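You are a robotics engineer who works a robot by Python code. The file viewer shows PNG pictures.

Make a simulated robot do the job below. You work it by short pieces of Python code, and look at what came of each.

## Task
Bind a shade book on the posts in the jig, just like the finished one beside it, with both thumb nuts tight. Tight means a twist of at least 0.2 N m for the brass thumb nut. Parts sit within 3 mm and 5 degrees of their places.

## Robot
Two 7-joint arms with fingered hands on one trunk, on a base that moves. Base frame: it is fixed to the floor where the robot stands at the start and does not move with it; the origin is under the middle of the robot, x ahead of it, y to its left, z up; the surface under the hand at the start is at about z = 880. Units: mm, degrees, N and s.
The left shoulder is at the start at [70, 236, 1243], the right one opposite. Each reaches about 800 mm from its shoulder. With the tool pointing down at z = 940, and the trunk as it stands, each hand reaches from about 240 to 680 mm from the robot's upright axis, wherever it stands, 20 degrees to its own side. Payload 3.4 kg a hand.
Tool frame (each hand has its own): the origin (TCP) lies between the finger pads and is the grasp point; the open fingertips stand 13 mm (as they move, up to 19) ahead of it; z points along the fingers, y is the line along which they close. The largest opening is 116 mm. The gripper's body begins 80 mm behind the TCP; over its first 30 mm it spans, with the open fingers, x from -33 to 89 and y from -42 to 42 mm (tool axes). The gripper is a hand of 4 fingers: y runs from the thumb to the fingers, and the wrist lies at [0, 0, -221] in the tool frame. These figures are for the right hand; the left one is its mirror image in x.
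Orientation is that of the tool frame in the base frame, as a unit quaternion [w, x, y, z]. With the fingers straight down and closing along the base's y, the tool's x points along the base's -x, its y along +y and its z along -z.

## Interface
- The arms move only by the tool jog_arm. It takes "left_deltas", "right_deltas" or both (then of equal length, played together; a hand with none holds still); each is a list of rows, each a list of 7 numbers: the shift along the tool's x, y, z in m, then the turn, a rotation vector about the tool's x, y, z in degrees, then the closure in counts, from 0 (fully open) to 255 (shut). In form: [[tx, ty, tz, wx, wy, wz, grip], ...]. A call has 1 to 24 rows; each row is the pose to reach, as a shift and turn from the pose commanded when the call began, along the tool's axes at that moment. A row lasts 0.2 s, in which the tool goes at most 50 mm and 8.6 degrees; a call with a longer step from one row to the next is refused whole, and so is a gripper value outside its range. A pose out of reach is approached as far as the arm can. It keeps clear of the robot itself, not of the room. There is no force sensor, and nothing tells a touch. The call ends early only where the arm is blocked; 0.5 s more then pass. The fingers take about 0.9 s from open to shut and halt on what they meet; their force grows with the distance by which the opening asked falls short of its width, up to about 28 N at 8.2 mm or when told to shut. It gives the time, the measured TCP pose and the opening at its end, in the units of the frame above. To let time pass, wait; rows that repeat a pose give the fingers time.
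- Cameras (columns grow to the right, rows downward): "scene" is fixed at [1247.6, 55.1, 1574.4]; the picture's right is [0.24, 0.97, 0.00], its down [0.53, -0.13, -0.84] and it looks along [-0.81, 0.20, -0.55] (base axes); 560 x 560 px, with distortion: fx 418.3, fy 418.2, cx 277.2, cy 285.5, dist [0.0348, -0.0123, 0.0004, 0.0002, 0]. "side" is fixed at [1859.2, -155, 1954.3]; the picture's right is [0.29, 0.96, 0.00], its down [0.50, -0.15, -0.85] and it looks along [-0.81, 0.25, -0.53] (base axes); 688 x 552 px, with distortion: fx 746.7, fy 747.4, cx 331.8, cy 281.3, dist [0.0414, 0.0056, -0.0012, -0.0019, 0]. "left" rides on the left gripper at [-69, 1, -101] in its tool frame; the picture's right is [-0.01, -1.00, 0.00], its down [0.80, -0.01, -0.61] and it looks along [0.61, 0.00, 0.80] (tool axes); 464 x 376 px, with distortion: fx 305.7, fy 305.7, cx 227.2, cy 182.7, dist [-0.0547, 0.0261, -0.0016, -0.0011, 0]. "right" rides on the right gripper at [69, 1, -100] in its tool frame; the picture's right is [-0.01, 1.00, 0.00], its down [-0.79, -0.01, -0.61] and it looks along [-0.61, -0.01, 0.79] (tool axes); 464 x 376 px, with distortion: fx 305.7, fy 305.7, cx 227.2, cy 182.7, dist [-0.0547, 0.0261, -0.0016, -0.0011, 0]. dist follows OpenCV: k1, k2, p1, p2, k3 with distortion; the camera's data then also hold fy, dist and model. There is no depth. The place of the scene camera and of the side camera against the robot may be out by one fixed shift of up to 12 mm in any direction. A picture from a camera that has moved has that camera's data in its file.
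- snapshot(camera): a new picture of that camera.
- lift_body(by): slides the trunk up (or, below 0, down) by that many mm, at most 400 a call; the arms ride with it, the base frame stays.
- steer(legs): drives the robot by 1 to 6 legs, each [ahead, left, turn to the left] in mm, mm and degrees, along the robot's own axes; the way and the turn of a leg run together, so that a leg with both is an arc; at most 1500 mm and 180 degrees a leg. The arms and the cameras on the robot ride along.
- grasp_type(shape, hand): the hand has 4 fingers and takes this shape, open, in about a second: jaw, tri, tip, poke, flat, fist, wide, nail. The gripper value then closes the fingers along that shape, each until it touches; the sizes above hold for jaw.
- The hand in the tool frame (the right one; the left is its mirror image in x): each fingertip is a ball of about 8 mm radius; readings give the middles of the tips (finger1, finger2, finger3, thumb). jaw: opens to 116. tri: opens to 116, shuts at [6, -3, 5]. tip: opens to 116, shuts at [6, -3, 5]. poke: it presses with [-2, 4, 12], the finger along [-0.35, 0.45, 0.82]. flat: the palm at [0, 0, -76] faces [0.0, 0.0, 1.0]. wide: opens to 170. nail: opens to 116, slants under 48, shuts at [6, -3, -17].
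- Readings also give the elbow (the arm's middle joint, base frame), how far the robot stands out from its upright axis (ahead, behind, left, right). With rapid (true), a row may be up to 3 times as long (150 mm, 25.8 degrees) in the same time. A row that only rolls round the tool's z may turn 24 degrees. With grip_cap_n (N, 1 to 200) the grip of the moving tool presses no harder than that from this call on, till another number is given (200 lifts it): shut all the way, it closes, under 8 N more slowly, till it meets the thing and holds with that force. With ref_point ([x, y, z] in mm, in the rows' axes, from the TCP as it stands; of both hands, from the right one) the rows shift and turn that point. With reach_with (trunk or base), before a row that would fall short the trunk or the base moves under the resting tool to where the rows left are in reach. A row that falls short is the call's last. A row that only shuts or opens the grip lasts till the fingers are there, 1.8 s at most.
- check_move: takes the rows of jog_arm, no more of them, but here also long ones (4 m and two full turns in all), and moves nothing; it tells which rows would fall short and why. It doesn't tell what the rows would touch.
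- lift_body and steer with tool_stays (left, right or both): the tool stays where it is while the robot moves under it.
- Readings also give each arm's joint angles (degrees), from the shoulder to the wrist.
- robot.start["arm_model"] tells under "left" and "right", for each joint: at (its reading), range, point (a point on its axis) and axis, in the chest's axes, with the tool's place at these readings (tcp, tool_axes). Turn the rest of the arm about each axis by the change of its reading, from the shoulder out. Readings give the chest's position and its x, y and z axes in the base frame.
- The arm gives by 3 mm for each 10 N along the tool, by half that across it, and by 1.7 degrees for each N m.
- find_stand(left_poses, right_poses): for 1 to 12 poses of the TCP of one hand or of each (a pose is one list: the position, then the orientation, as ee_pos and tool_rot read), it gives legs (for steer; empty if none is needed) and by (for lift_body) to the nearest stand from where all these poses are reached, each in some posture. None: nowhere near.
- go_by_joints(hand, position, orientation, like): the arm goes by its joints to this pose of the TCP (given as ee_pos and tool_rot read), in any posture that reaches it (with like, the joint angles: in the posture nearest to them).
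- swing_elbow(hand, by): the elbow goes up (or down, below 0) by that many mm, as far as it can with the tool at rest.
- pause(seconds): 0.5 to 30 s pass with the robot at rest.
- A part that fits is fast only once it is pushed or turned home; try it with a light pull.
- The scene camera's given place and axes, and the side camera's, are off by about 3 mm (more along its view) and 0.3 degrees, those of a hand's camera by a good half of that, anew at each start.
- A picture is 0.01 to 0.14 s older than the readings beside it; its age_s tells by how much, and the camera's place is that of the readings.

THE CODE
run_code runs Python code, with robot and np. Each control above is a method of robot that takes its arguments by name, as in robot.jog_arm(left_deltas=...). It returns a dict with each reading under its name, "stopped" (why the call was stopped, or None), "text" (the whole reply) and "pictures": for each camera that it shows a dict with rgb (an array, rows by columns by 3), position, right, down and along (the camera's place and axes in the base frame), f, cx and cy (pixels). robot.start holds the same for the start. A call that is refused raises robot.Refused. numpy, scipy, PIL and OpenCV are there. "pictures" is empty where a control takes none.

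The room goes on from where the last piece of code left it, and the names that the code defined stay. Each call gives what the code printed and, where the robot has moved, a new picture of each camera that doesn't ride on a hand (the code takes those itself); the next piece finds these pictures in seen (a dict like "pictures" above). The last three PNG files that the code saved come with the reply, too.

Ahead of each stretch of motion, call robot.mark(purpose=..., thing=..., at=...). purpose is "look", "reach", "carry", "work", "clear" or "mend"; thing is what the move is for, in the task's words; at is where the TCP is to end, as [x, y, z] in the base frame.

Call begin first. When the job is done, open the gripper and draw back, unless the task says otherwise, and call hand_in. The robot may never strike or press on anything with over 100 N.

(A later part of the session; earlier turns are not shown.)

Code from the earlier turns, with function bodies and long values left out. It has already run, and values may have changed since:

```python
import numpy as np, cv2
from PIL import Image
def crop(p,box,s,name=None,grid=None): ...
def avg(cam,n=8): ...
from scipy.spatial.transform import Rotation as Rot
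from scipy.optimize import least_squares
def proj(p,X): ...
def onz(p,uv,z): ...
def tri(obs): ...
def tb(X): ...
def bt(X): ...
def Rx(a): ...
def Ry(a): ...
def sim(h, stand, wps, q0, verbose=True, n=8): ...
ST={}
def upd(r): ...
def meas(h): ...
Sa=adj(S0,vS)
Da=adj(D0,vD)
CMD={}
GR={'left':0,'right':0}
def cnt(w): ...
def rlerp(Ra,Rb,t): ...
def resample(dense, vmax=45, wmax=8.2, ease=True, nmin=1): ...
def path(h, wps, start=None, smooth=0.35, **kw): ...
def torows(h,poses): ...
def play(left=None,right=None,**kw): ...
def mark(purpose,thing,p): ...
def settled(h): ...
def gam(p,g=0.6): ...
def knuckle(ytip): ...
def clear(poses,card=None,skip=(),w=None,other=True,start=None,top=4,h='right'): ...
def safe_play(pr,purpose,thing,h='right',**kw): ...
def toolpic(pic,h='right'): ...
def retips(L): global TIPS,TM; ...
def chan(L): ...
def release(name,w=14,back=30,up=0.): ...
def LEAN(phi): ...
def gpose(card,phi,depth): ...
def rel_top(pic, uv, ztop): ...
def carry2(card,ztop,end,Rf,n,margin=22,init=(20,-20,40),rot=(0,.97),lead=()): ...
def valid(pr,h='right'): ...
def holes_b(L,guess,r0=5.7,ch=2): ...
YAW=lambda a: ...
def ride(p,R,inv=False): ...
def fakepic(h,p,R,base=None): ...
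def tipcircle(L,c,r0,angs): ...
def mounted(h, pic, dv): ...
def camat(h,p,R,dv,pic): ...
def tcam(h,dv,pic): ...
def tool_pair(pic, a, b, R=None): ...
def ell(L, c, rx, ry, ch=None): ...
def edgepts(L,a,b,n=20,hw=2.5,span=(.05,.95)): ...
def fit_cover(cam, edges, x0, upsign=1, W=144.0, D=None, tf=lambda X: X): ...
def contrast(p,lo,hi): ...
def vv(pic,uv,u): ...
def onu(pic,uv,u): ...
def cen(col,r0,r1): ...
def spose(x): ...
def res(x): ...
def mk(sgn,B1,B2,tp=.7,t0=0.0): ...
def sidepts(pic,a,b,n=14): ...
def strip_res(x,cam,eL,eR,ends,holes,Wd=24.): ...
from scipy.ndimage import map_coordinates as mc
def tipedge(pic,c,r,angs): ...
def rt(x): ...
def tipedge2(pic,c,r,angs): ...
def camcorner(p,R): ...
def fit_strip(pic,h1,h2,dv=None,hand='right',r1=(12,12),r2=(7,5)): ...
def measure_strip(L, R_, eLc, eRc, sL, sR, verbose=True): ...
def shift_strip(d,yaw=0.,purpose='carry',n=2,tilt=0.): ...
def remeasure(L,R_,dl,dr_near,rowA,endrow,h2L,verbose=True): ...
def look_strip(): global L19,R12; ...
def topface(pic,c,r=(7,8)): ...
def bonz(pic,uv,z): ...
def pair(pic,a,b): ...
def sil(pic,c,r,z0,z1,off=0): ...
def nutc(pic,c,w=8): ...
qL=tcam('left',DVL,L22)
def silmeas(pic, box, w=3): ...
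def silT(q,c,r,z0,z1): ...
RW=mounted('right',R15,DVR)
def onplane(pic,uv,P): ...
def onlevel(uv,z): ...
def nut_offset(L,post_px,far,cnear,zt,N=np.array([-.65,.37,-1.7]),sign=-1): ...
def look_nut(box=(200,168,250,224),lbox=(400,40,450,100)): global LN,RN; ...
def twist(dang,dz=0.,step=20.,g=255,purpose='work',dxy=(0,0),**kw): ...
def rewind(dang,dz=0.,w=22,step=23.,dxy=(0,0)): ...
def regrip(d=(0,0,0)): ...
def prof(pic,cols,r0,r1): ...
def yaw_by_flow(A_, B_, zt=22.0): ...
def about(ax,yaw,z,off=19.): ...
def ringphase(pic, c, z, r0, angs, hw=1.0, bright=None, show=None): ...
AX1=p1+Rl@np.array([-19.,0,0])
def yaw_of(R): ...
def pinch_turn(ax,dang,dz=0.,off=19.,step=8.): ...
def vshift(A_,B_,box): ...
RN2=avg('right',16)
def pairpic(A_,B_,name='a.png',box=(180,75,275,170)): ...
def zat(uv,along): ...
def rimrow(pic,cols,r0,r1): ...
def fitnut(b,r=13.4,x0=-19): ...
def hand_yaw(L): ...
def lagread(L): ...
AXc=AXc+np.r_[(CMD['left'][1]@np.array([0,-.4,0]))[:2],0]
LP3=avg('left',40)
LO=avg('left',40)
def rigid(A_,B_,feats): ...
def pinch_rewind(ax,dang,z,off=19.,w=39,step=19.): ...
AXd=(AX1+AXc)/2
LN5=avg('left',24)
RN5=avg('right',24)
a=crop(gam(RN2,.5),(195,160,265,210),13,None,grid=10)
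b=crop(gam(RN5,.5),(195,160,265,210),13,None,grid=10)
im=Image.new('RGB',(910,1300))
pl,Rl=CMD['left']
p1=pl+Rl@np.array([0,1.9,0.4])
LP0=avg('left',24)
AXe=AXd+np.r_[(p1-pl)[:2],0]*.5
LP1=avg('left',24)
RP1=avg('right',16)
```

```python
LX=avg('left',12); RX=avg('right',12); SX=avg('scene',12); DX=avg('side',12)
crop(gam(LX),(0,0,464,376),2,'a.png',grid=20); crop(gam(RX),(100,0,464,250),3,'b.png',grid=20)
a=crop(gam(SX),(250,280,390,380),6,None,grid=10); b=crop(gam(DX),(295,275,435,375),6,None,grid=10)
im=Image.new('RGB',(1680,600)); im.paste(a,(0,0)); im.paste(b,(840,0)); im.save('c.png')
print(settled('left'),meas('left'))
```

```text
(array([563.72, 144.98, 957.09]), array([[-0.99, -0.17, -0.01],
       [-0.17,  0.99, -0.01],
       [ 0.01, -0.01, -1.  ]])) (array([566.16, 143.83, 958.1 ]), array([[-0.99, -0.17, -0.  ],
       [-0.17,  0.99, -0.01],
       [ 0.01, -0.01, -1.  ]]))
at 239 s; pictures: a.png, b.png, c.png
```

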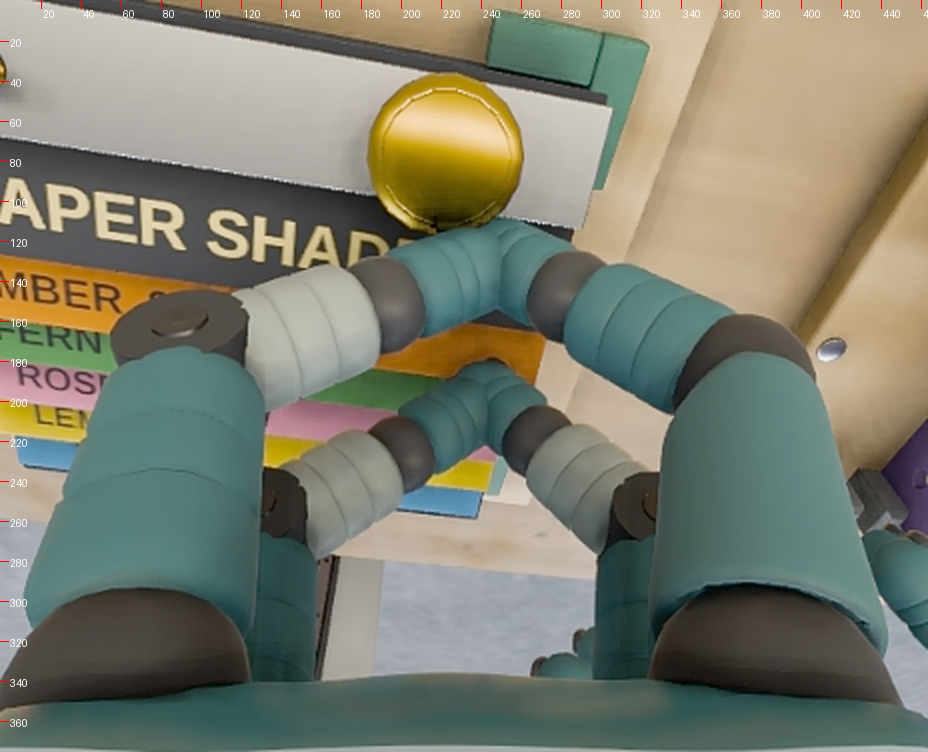

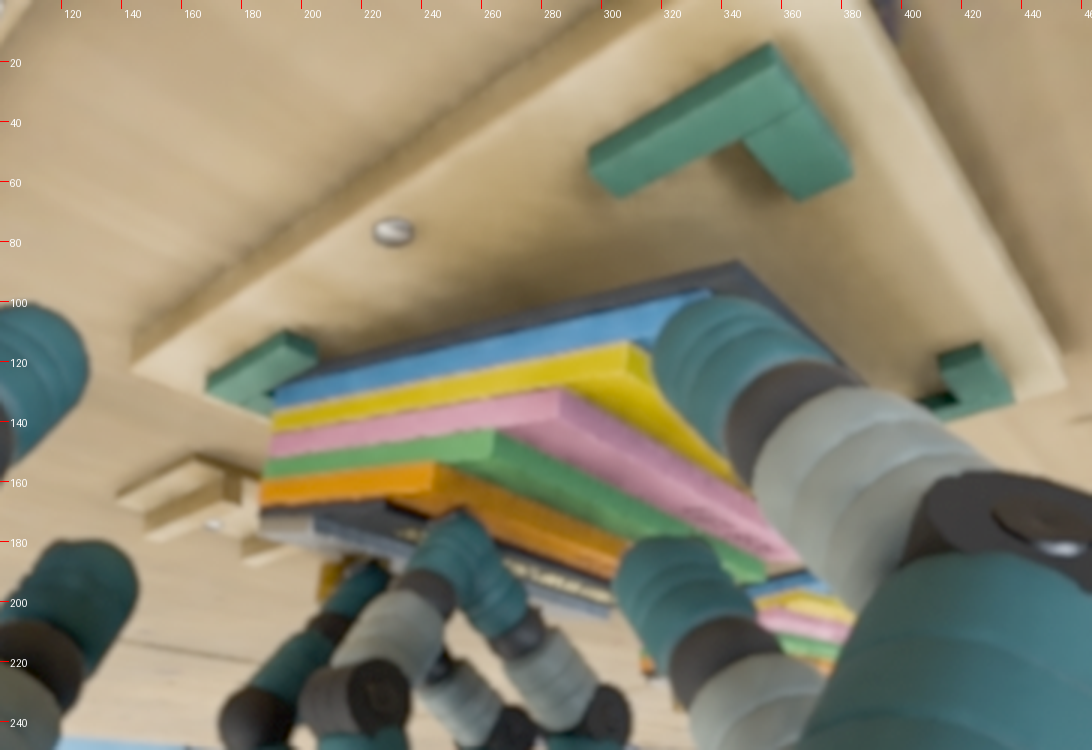

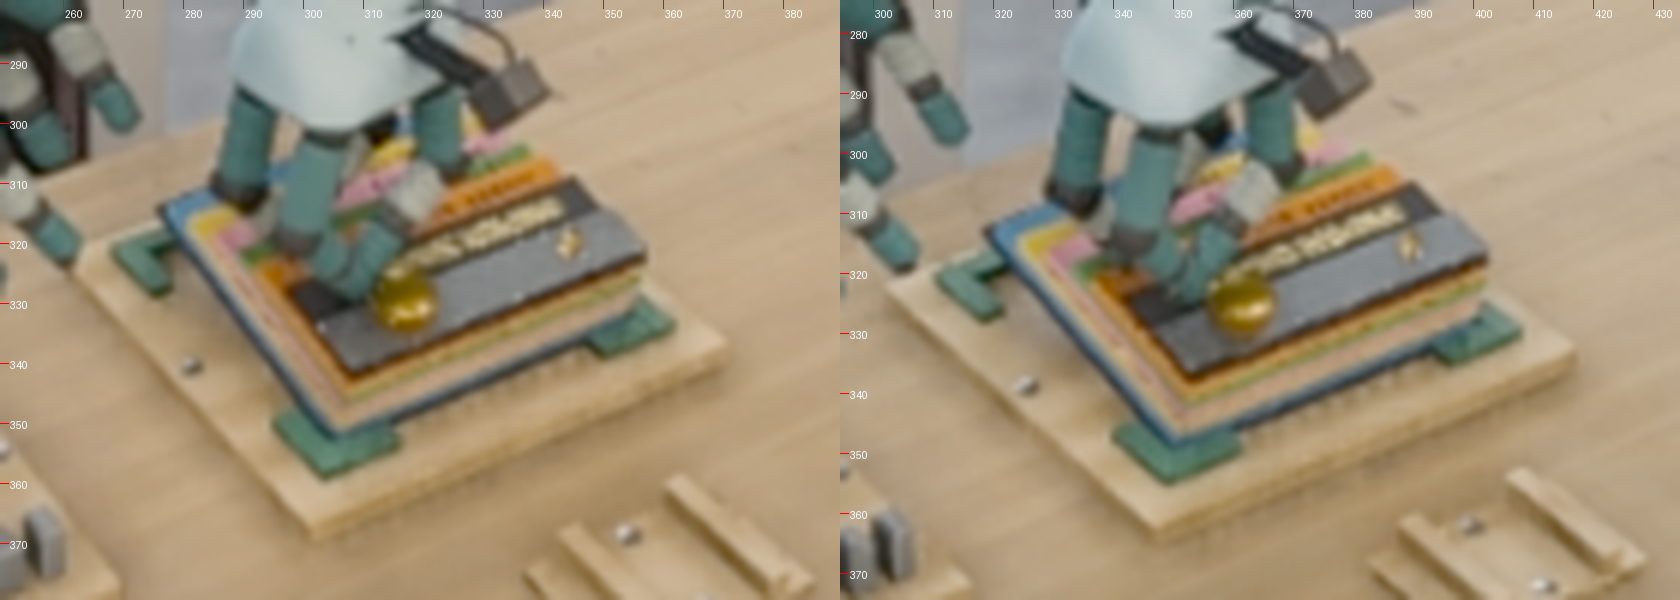

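```python
a=crop(gam(RN5),(220,30,400,170),5,None,grid=10); b=crop(gam(RX),(220,60,400,200),5,None,grid=10)
im=Image.new('RGB',(900,1400)); im.paste(a,(0,0)); im.paste(b,(0,700)); im.save('a.png')
pts=[((335,60.3),903.),((311,82.5),910.),((289,104),917.),((269,122),924.),((250.5,139.5),931.)]
for th in (8,9,10,11):
    out=[]
    for uv,z in pts:
        P=bonz(RW,uv,z); c=np.array([604,0,892.]); Q=c+Ry(th)@(P-c); out.append(np.round(np.ravel(proj(RW,bt(Q))),1).tolist())
    print(th,out)
```

```text
8 [[334.3, 90.3], [308.1, 108.8], [284.5, 126.4], [263.3, 141.1], [244.1, 155.0]]
9 [[333.9, 94.3], [307.5, 112.2], [283.8, 129.3], [262.5, 143.4], [243.2, 156.9]]
10 [[333.4, 98.2], [306.8, 115.7], [283.0, 132.1], [261.6, 145.8], [242.2, 158.8]]
11 [[332.8, 102.3], [306.1, 119.1], [282.1, 134.9], [260.7, 148.1], [241.3, 160.6]]
at 239 s; pictures: a.png
```

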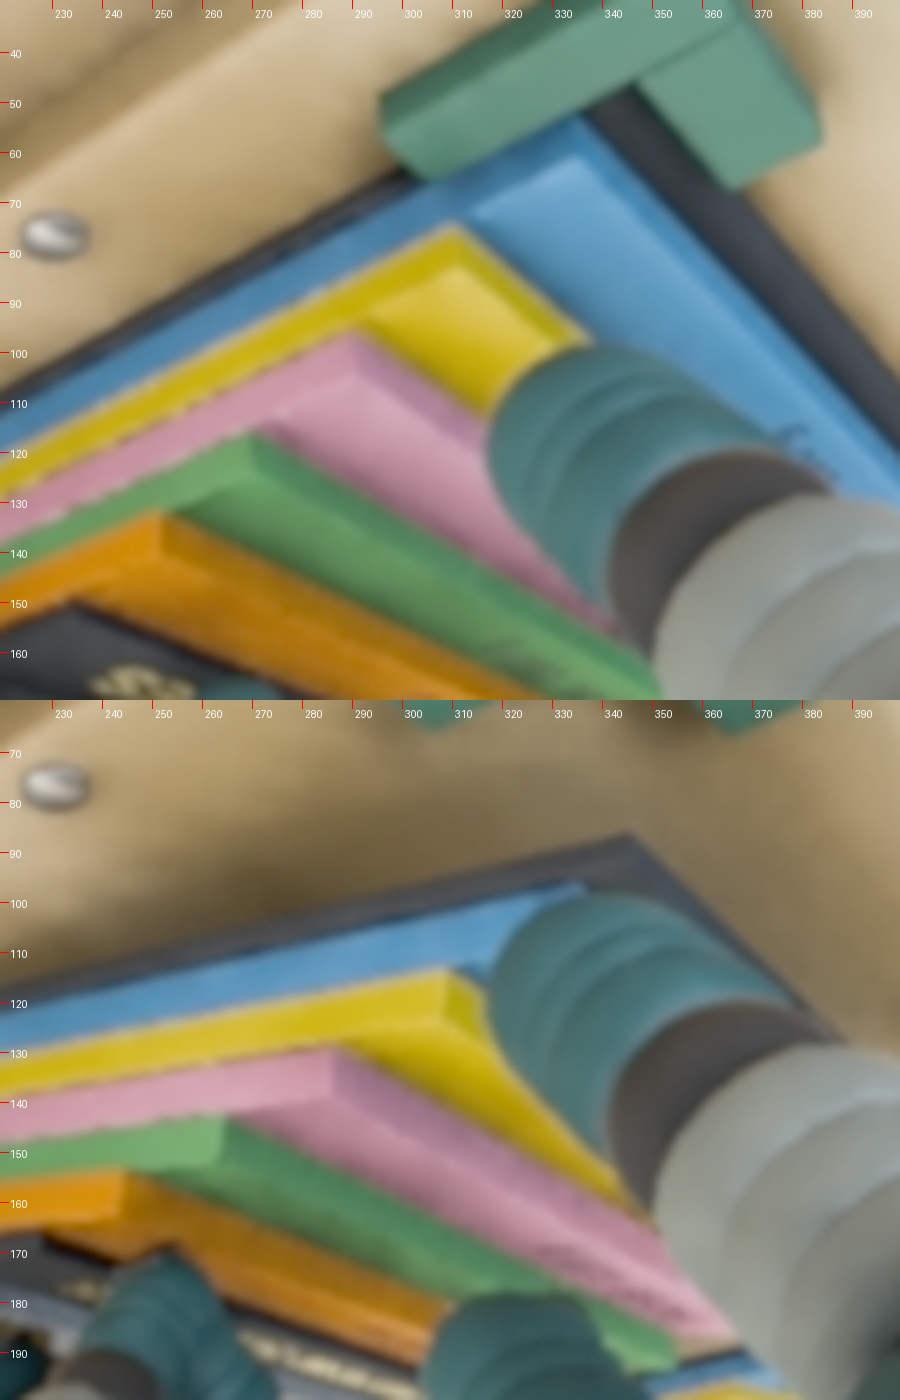

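```python
pm,Rm=meas('left'); ps_,Rs2=settled('left'); CMD['left']=((pm+ps_)/2,rlerp(Rm,Rs2,.5)); GR['left']=255
pl,Rl=CMD['left']
pr=[(pl+np.array([-16,0,1.])*t,Rl,255) for t in np.linspace(0,1,8)[1:]]
safe_play(pr,'mend','shade book',h='left')
LX=avg('left',12); RX=avg('right',12); SX=avg('scene',12); DX=avg('side',12)
crop(gam(LX),(0,0,464,376),2,'a.png',grid=20); crop(gam(RX),(100,0,464,250),3,'b.png',grid=20)
a=crop(gam(SX),(250,280,390,380),6,None,grid=10); b=crop(gam(DX),(295,275,435,375),6,None,grid=10)
im=Image.new('RGB',(1680,600)); im.paste(a,(0,0)); im.paste(b,(840,0)); im.save('c.png')
print(ST['left_fingertips'])
```

```text
left at [551.51 147.55 959.3 ] err [2.57 3.14 0.71] roterr [ 0.13 -0.19  0.11] open 0.0 q [94.2, 22.6, -106.4, 105.2, -90.1, 74.3, 15.7] t 240.8
[[-19.3, -4.4, -0.8], [19.2, 3.6, 4.5], [19.0, -4.7, 5.2], [-18.4, -8.5, 4.5]]
at 241 s; pictures: scene, side, a.png, b.png, c.png
```

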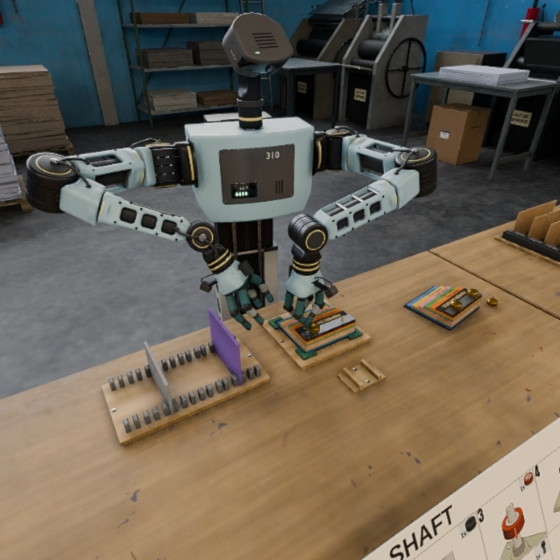

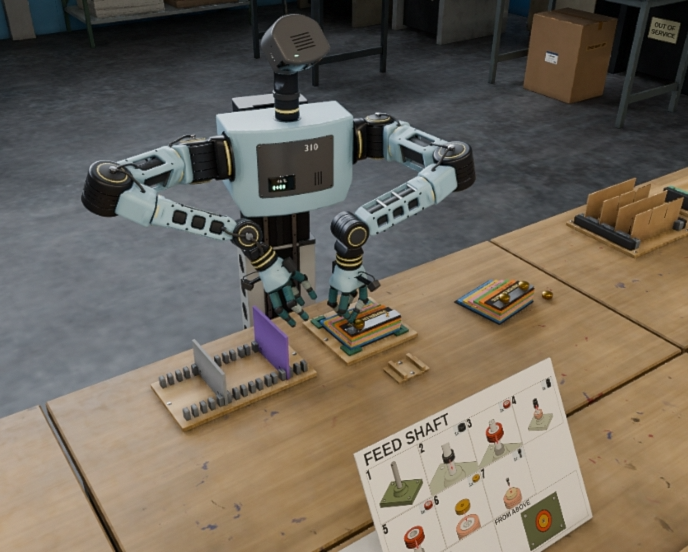

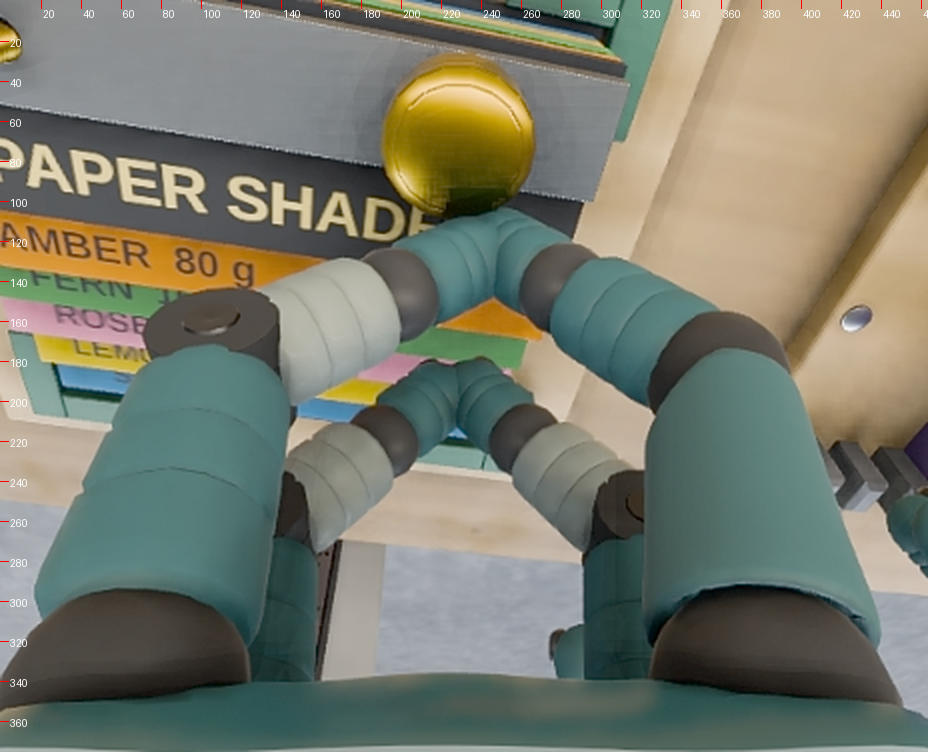

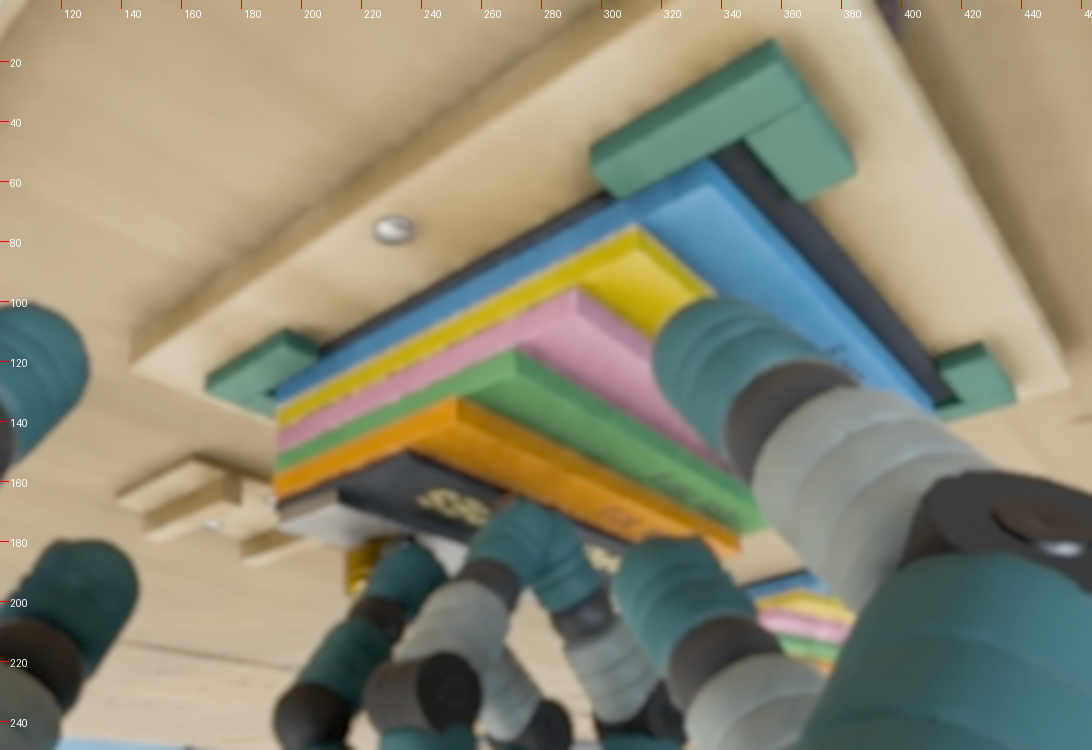

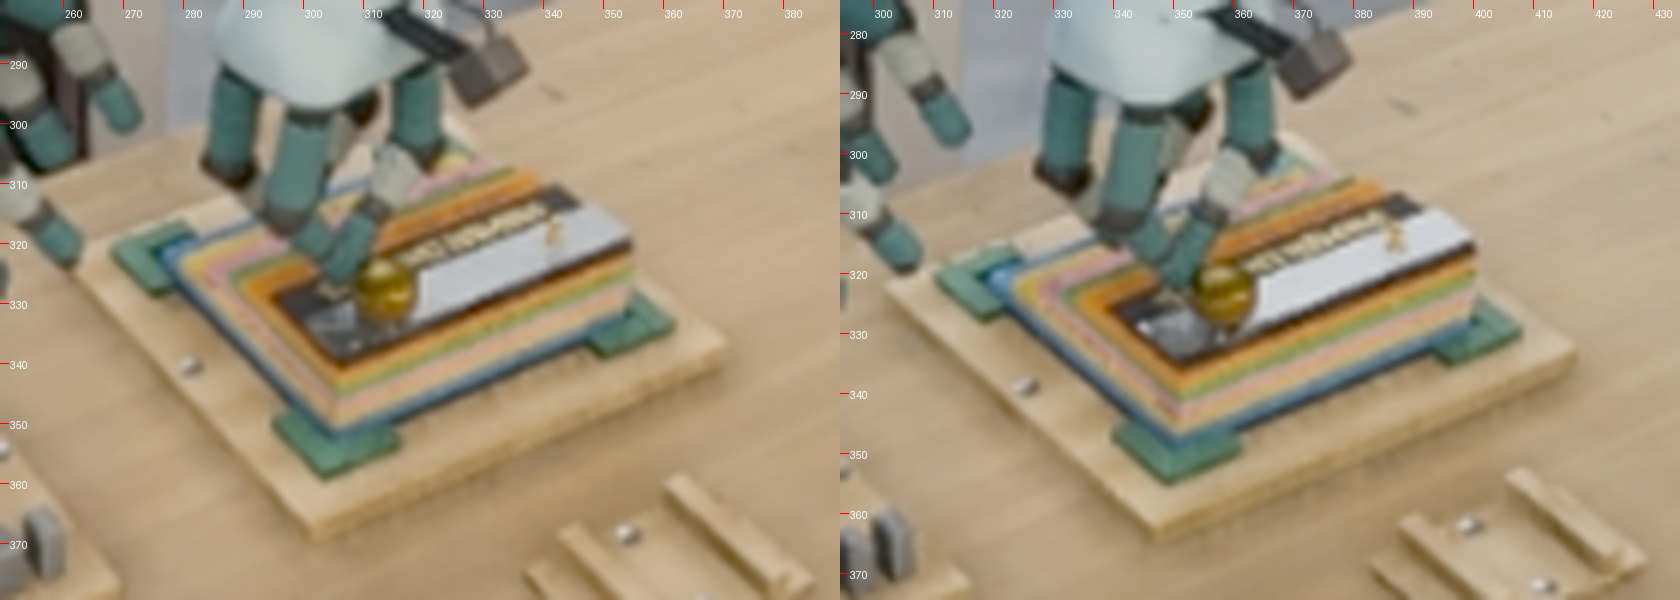

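```python
import inspect
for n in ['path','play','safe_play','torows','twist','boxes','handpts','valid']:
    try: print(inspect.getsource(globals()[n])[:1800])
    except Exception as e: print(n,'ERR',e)
L0=avg('left',8); R0=avg('right',12); S0=avg('scene',6); D0=avg('side',6)
im=Image.new('RGB',(1856,752)); im.paste(crop(gam(L0),(0,0,464,376),2),(0,0)); im.paste(crop(gam(R0),(0,0,464,376),2),(928,0)); im.save('a.png')
crop(D0,(250,150,620,400),4,'b.png',grid=20)
crop(S0,(200,150,560,400),4,'c.png',grid=20)
print({k:v for k,v in ST.items() if k!='text'})
```

```text
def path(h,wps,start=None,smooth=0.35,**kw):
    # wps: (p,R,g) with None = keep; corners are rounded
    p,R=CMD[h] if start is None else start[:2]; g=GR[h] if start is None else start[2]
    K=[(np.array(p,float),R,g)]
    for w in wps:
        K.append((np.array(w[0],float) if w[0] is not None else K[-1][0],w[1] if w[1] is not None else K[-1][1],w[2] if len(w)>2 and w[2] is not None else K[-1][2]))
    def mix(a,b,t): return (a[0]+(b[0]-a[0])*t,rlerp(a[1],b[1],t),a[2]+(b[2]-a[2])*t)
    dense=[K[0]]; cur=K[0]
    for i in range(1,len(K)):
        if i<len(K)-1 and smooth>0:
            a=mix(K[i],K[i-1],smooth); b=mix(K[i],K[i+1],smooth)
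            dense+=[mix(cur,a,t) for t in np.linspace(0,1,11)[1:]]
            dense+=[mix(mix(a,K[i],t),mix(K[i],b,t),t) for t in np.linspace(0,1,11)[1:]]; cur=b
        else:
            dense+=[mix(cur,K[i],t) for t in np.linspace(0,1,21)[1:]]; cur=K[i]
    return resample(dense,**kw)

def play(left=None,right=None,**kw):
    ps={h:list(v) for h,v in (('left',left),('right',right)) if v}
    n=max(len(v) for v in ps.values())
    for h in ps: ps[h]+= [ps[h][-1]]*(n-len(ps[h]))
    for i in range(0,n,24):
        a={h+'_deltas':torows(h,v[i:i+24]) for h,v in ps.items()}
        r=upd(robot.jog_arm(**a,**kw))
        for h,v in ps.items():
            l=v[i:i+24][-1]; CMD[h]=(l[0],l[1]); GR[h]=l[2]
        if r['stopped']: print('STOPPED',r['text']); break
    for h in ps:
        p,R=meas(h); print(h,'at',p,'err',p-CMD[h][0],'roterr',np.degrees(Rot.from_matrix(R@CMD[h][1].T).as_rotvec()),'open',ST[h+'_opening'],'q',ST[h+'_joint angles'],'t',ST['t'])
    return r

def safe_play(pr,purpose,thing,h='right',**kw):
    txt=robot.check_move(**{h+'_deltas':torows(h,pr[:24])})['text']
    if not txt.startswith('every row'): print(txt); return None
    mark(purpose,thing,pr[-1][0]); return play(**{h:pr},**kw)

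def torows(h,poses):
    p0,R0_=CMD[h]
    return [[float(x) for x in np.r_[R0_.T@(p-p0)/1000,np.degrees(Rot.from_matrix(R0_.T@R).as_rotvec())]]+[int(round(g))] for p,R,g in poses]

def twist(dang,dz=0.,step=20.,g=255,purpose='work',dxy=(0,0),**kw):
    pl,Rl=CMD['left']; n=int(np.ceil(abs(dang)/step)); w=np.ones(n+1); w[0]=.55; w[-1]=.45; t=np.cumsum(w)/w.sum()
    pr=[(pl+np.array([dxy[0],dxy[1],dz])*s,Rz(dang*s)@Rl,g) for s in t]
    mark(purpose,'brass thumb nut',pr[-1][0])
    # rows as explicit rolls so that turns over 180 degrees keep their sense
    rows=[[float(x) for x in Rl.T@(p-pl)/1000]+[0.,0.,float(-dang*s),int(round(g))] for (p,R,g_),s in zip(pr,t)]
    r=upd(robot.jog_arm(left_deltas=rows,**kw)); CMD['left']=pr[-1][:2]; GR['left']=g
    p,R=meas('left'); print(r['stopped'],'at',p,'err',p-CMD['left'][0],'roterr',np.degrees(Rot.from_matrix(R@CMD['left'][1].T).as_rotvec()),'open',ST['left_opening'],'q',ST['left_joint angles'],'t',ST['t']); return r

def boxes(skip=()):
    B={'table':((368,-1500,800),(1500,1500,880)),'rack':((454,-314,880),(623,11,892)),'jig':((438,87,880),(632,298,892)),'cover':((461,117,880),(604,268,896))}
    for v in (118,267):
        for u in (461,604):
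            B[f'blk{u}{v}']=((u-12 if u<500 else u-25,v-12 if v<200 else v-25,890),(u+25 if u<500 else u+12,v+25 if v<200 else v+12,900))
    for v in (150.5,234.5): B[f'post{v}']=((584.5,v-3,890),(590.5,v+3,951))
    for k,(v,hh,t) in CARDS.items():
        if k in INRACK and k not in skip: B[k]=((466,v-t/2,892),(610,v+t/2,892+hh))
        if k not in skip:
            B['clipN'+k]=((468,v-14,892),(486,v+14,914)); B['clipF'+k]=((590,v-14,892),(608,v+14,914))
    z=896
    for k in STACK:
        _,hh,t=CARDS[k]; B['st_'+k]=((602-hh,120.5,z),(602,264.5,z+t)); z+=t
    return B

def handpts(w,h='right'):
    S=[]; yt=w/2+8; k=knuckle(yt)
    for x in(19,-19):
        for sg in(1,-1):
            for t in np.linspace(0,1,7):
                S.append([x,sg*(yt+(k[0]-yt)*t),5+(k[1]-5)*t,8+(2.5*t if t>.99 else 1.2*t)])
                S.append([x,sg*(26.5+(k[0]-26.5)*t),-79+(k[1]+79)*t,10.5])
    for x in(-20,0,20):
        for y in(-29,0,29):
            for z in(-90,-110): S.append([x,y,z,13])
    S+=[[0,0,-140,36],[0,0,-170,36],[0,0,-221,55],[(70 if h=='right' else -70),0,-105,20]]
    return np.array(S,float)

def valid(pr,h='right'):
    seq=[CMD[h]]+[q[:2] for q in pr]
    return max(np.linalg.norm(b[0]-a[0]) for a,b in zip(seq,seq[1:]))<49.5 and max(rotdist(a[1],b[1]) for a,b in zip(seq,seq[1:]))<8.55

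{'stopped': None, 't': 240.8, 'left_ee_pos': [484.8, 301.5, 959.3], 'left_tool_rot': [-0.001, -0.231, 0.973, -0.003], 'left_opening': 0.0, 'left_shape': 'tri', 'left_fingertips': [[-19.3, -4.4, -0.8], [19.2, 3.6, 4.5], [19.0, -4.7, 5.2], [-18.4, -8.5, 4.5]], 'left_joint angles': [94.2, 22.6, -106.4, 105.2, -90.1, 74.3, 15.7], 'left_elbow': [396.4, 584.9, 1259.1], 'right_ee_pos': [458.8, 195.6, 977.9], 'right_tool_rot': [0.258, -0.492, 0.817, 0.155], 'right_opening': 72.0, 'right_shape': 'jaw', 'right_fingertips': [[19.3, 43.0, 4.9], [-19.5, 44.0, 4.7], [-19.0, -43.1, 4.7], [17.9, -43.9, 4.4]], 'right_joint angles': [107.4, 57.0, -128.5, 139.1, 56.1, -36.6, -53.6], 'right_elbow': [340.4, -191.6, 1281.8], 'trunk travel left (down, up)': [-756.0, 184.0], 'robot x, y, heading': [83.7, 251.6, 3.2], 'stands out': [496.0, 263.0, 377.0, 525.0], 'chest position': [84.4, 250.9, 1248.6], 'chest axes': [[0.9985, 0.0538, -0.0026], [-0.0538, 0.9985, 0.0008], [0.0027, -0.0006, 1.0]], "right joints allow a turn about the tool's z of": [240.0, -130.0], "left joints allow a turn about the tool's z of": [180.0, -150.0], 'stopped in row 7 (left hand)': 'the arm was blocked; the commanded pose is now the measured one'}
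at 241 s; pictures: a.png, b.png, c.png
```

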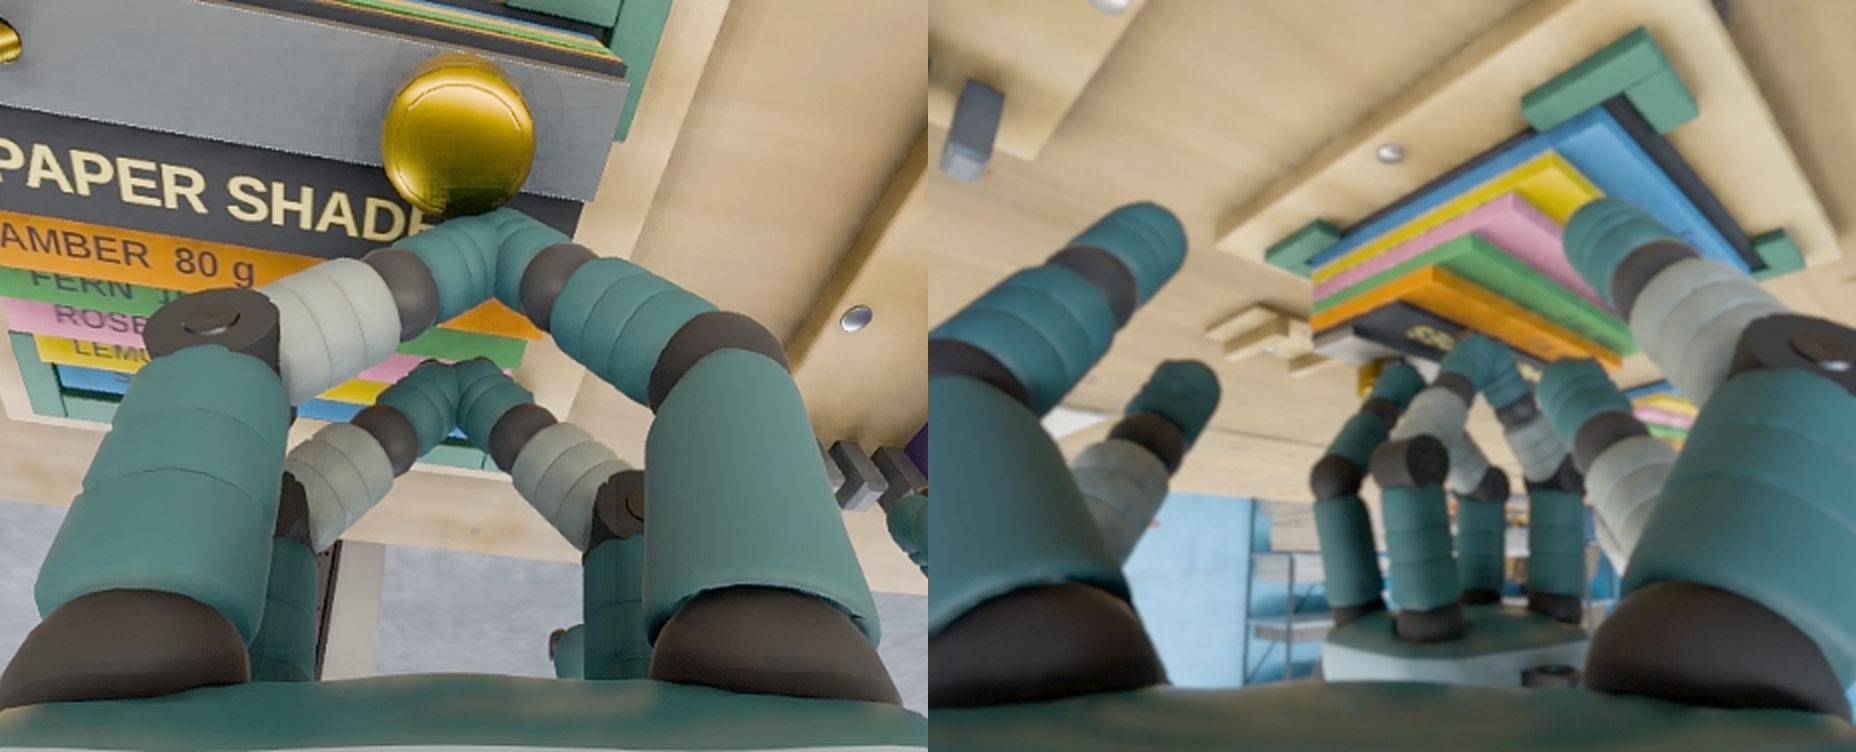

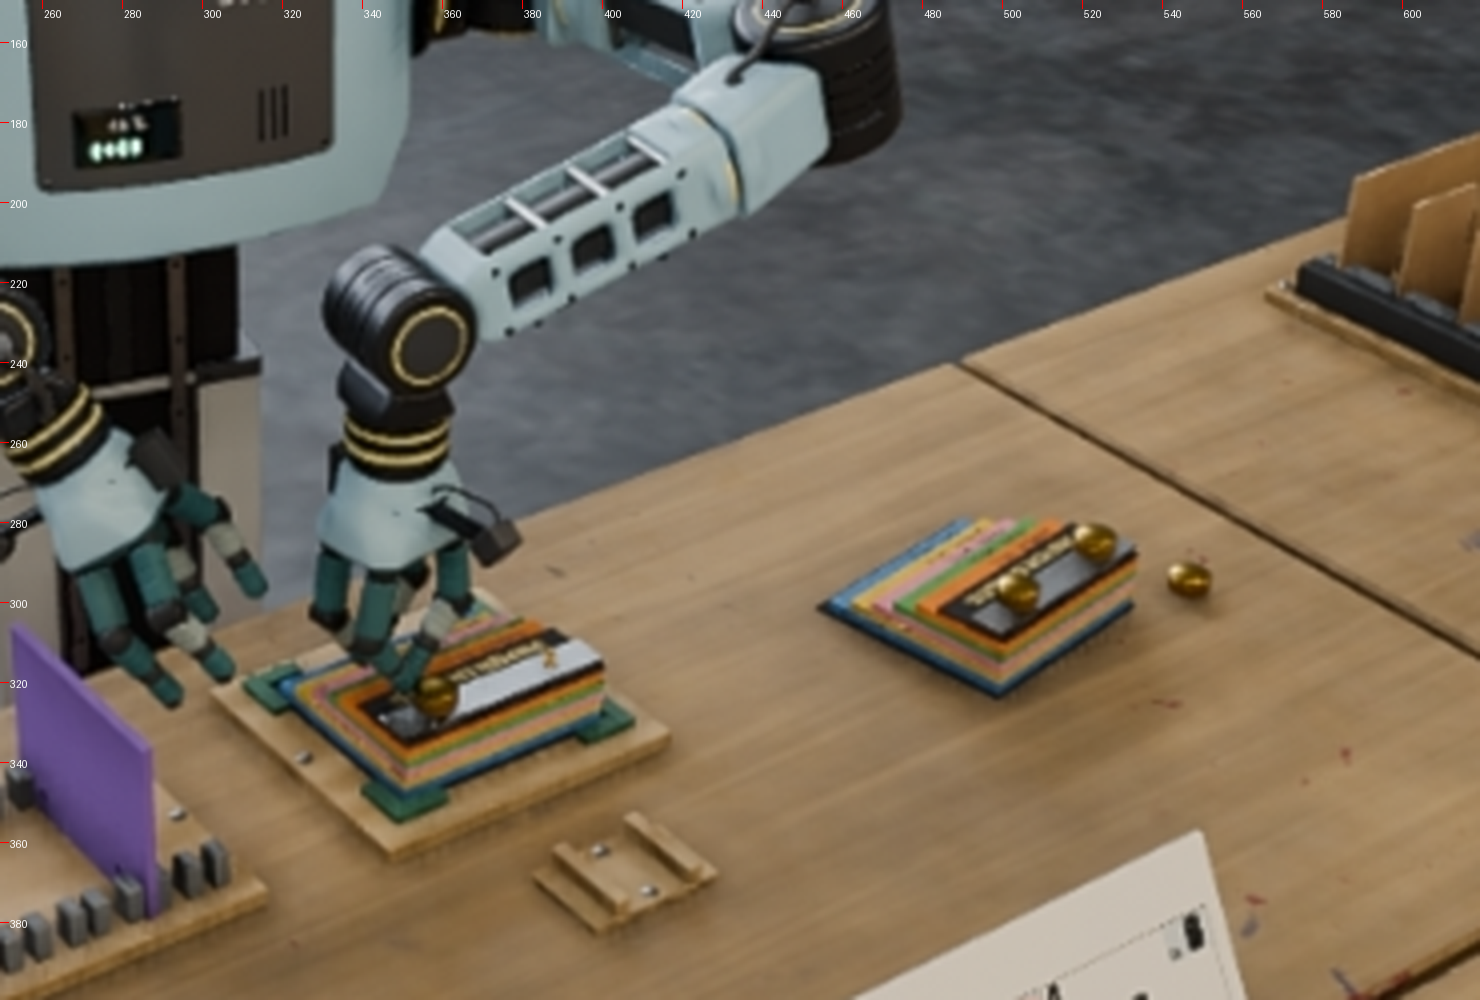

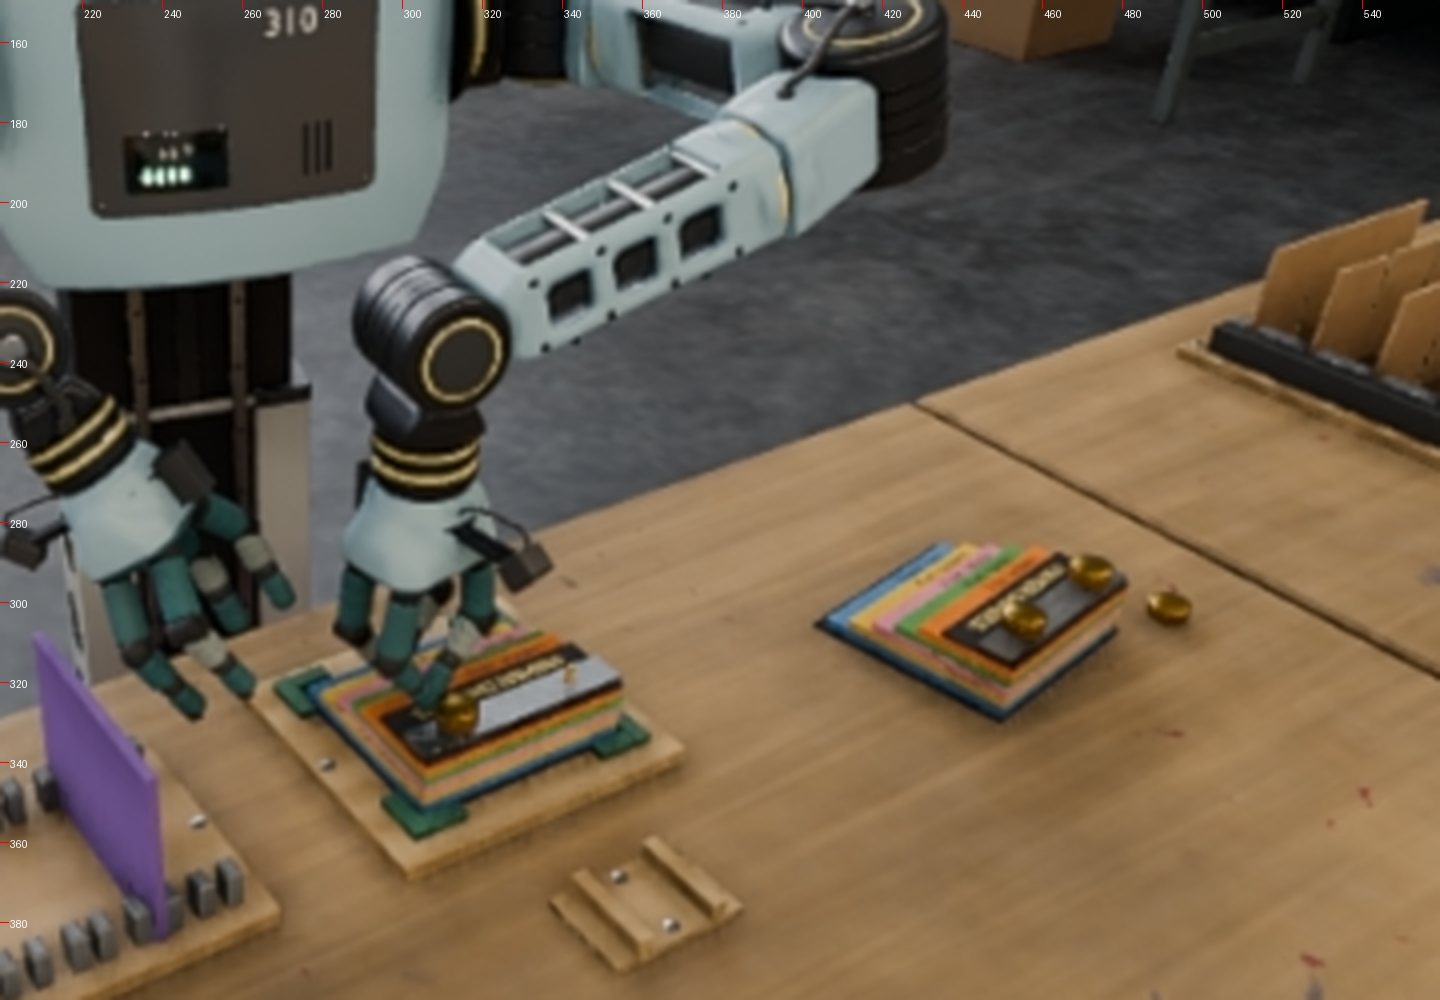

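```python
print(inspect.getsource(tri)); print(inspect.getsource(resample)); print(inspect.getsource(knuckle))
S0=avg('scene',16); D0=avg('side',16)
cs=nutc(S0,(492,301)); cd=nutc(D0,(547,294)); print(cs,cd)
a=crop(gam(S0),(430,270,510,335),10,None,grid=5); b=crop(gam(D0),(485,265,565,330),10,None,grid=5)
im=Image.new('RGB',(1600,650)); im.paste(a,(0,0)); im.paste(b,(800,0)); im.save('a.png')
print(type(Sa), Sa.keys() if hasattr(Sa,'keys') else '')
```

```text
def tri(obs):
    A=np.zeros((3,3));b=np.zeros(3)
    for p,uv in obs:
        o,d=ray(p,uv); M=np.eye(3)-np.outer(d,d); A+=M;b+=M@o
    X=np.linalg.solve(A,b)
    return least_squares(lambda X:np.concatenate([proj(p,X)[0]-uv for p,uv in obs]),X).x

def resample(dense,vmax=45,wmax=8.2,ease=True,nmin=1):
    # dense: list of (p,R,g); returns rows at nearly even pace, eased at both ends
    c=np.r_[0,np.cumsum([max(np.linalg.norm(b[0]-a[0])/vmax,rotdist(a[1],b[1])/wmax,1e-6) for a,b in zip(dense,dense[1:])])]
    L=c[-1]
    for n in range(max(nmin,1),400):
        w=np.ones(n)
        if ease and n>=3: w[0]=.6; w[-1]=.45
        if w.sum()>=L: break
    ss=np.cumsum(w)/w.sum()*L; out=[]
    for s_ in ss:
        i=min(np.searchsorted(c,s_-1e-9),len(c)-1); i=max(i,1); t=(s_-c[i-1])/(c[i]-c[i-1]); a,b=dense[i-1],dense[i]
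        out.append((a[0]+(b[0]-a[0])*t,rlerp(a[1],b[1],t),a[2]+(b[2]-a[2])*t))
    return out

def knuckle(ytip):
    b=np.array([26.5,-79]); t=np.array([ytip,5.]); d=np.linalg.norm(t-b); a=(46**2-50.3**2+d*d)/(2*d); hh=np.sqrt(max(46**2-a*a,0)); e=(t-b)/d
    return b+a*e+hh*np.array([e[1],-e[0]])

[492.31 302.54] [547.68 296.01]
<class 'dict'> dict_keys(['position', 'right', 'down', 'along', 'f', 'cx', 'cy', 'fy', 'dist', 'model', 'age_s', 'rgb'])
at 241 s; pictures: a.png
```

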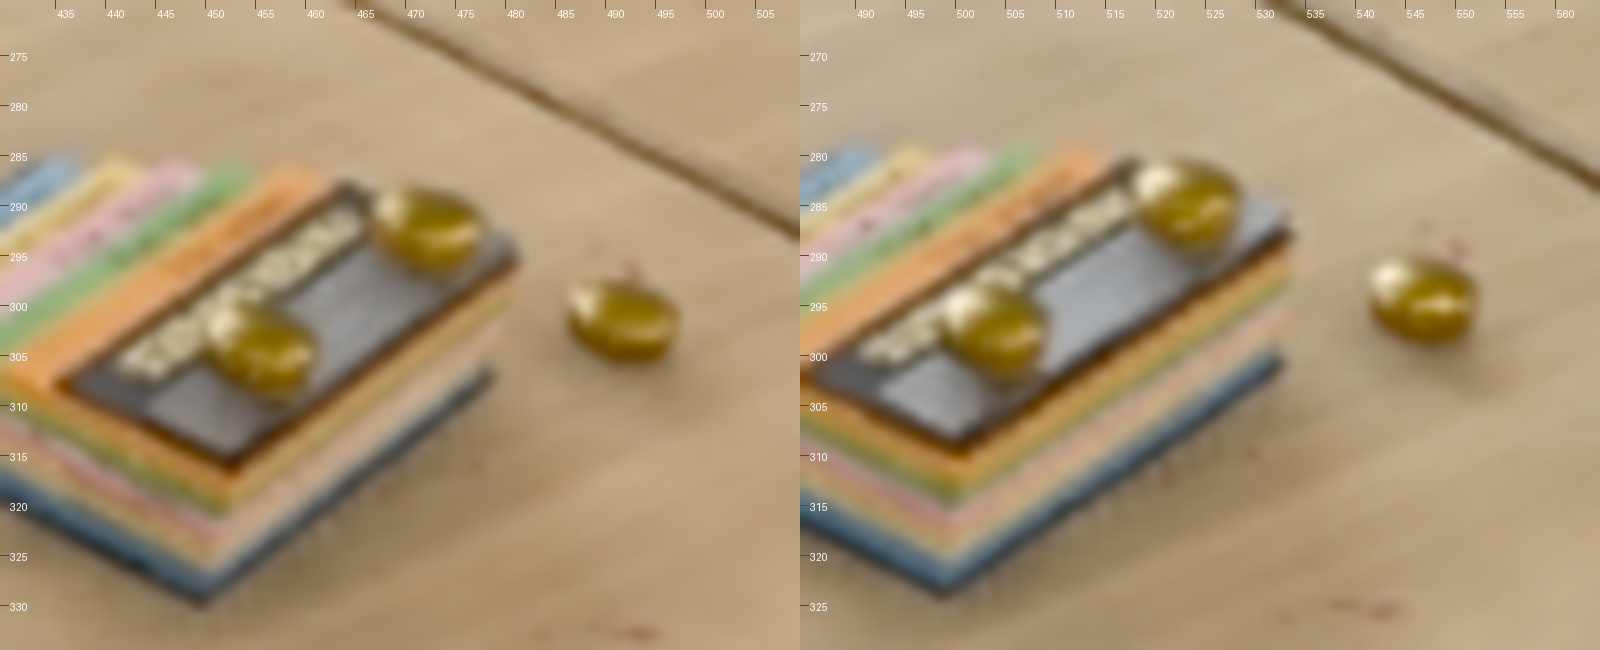

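```python
for nm,s,d,z in (('nut2',(491.8,301.4),(546.7,294.4),887),('bot far-left',(478.6,307.6),(532.8,301.3),878),('bot far-right',(449.5,329.8),(498.8,324.2),878),('top far-left',(481,295),(533.5,287),920),('top near-left',(464,288),(517.5,280.5),920),('top far-right',(452.5,316),(500,309),920),('mnutA',(472,292.5),(523,285),930),('mnutB',(455.5,304.3),(504,297.3),930)):
    print(nm,bonz(Sa,s,z),bonz(Da,d,z),tb(tri([(Sa,np.array(s)),(Da,np.array(d))])))
# nut 1 on the post, same way, as a check of the offset
a=crop(gam(S0),(295,305,360,345),12,None,grid=5); b=crop(gam(D0),(340,300,405,340),12,None,grid=5)
im=Image.new('RGB',(1600,500)); im.paste(a,(0,0)); im.paste(b,(800,0)); im.save('a.png')
stand=(153,218,-14,1248)
sim('left',stand,[((545,146,970),YAW(10)),((560,200,1005),YAW(20)),((660,640,1005),YAW(80)),((680,690,960),YAW(90)),((680,690,895),YAW(90)),((680,690,990),YAW(90)),((588,235,1000),YAW(155))],ST['left_joint angles'])
```

```text
nut2 [683.44 688.31 887.  ] [682.84 687.91 887.  ] [685.37 684.57 889.56]
bot far-left [677.13 644.73 878.  ] [676.81 644.69 878.  ] [677.92 643.28 879.09]
bot far-right [702.28 498.54 878.  ] [702.33 497.81 878.  ] [703.4  496.66 879.31]
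top far-left [674.48 641.33 920.  ] [672.27 643.48 920.  ] [675.27 639.7  922.04]
top near-left [628.23 630.7  920.  ] [626.87 632.58 920.  ] [627.32 632.05 919.77]
top far-right [698.92 499.9  920.  ] [697.43 499.79 920.  ] [702.96 493.37 925.38]
mnutA [662.58 616.29 930.  ] [660.92 615.4  930.  ] [668.32 606.33 936.96]
mnutB [676.78 534.3  930.  ] [675.36 533.74 930.  ] [681.65 526.41 936.03]
left [545. 146. 970.] [  93.   23. -103.  106.  -91.   78.   16.] 0.0 0.0 elbow [ 550.  444. 1255.]
left [ 560.  200. 1005.] [  96.   35. -101.  113.  -88.   81.   22.] 0.0 0.0 elbow [ 540.  501. 1271.]
left [ 660.  640. 1005.] [ 91.  92. -95.  93. -90.  86.   5.] 0.0 0.0 elbow [ 360.  690. 1247.]
left [680. 690. 960.] [ 79.  87. -90.  77. -88.  79.   4.] 0.0 0.0 elbow [ 381.  683. 1241.]
left [680. 690. 895.] [ 66.  83. -88.  73. -86.  69.   3.] 0.0 0.0 elbow [ 395.  675. 1225.]
left [680. 690. 990.] [ 71.  88. -78.  79. -89.  84.   4.] 0.0 0.0 elbow [ 377.  684. 1243.]
left [ 588.  235. 1000.] [ 79.  42. -83. 113. -97.  93. 149.] 0.0 0.0 elbow [ 527.  533. 1212.]
at 241 s; pictures: a.png
```

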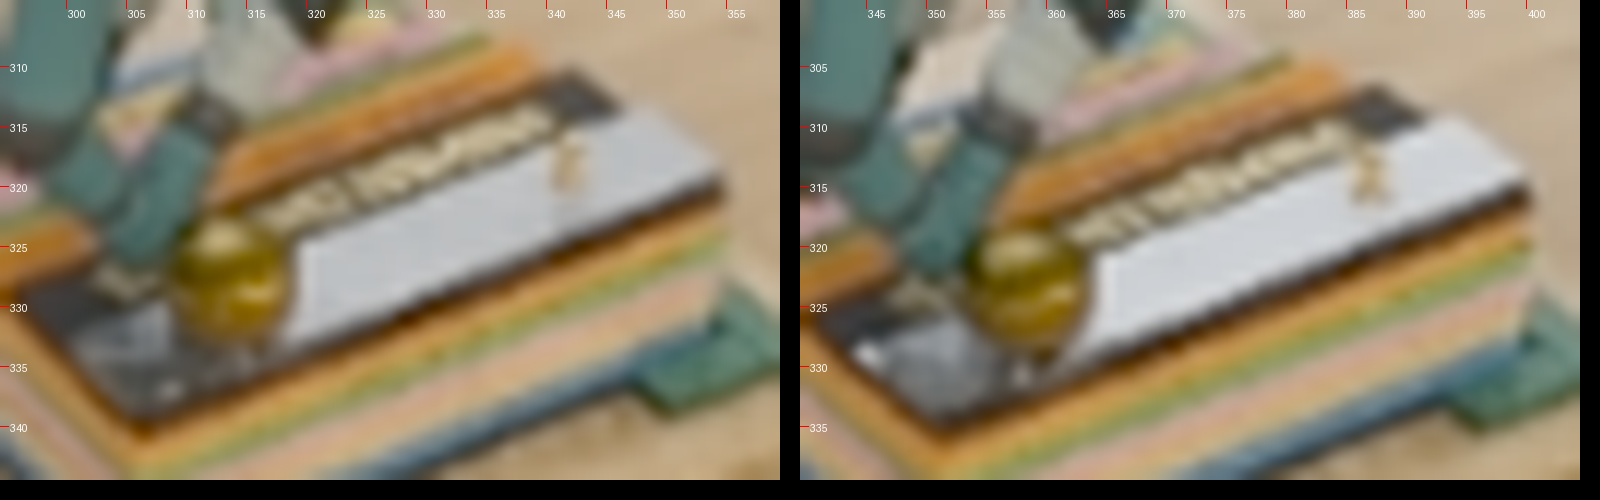

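```python
g24=cnt(24)
p0,R0_=CMD['left']
pr=[(p0+np.array([-3.,0.,5.]),R0_,255)]
pr+=path('left',[((545,150,985),YAW(14),g24),((580,280,1012),YAW(40),g24),((672,660,1012),YAW(95),g24),((680,693,985),YAW(100),g24),((680,693,942),YAW(100),g24)],start=pr[0],smooth=.4)
print(len(pr),valid(pr,'left'))
for p,R,g in pr: print(np.round(p),round(yaw_of(R)),round(g))
clear(pr[1:],h='left',skip=('post150.5',))
print(robot.check_move(left_deltas=torows('left',pr[:24]))['text'])
```

```text
17 True
[546. 144. 964.] 10 255
[547. 154. 982.] 14 212
[556. 190. 993.] 22 203
[ 566.  228. 1001.] 30 202
[ 577.  269. 1007.] 37 202
[ 587.  310. 1010.] 44 202
[ 597.  351. 1011.] 50 202
[ 607.  392. 1012.] 56 202
[ 617.  433. 1012.] 62 202
[ 627.  474. 1012.] 68 202
[ 637.  515. 1012.] 74 202
[ 647.  556. 1012.] 80 202
[ 657.  597. 1011.] 86 202
[ 667.  638. 1008.] 92 202
[676. 677. 998.] 98 202
[680. 693. 961.] 100 202
[680. 693. 942.] 100 202
16 rows; clearances [(('hand', 'post150.5'), (22.7, 0.0)), (('hand', 'st_black'), (34.1, 0.0)), (('hand', 'post234.5'), (35.1, 1.3)), (('hand', 'st_orange'), (38.1, 0.0))]
every row is in reach
left fingertips at the last pose, as now bent (base frame): [[444.0, 882.0, 944.0], [455.0, 845.0, 939.0], [462.0, 849.0, 938.0], [448.0, 883.0, 939.0]]
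at 241 s; pictures: scene, side
```

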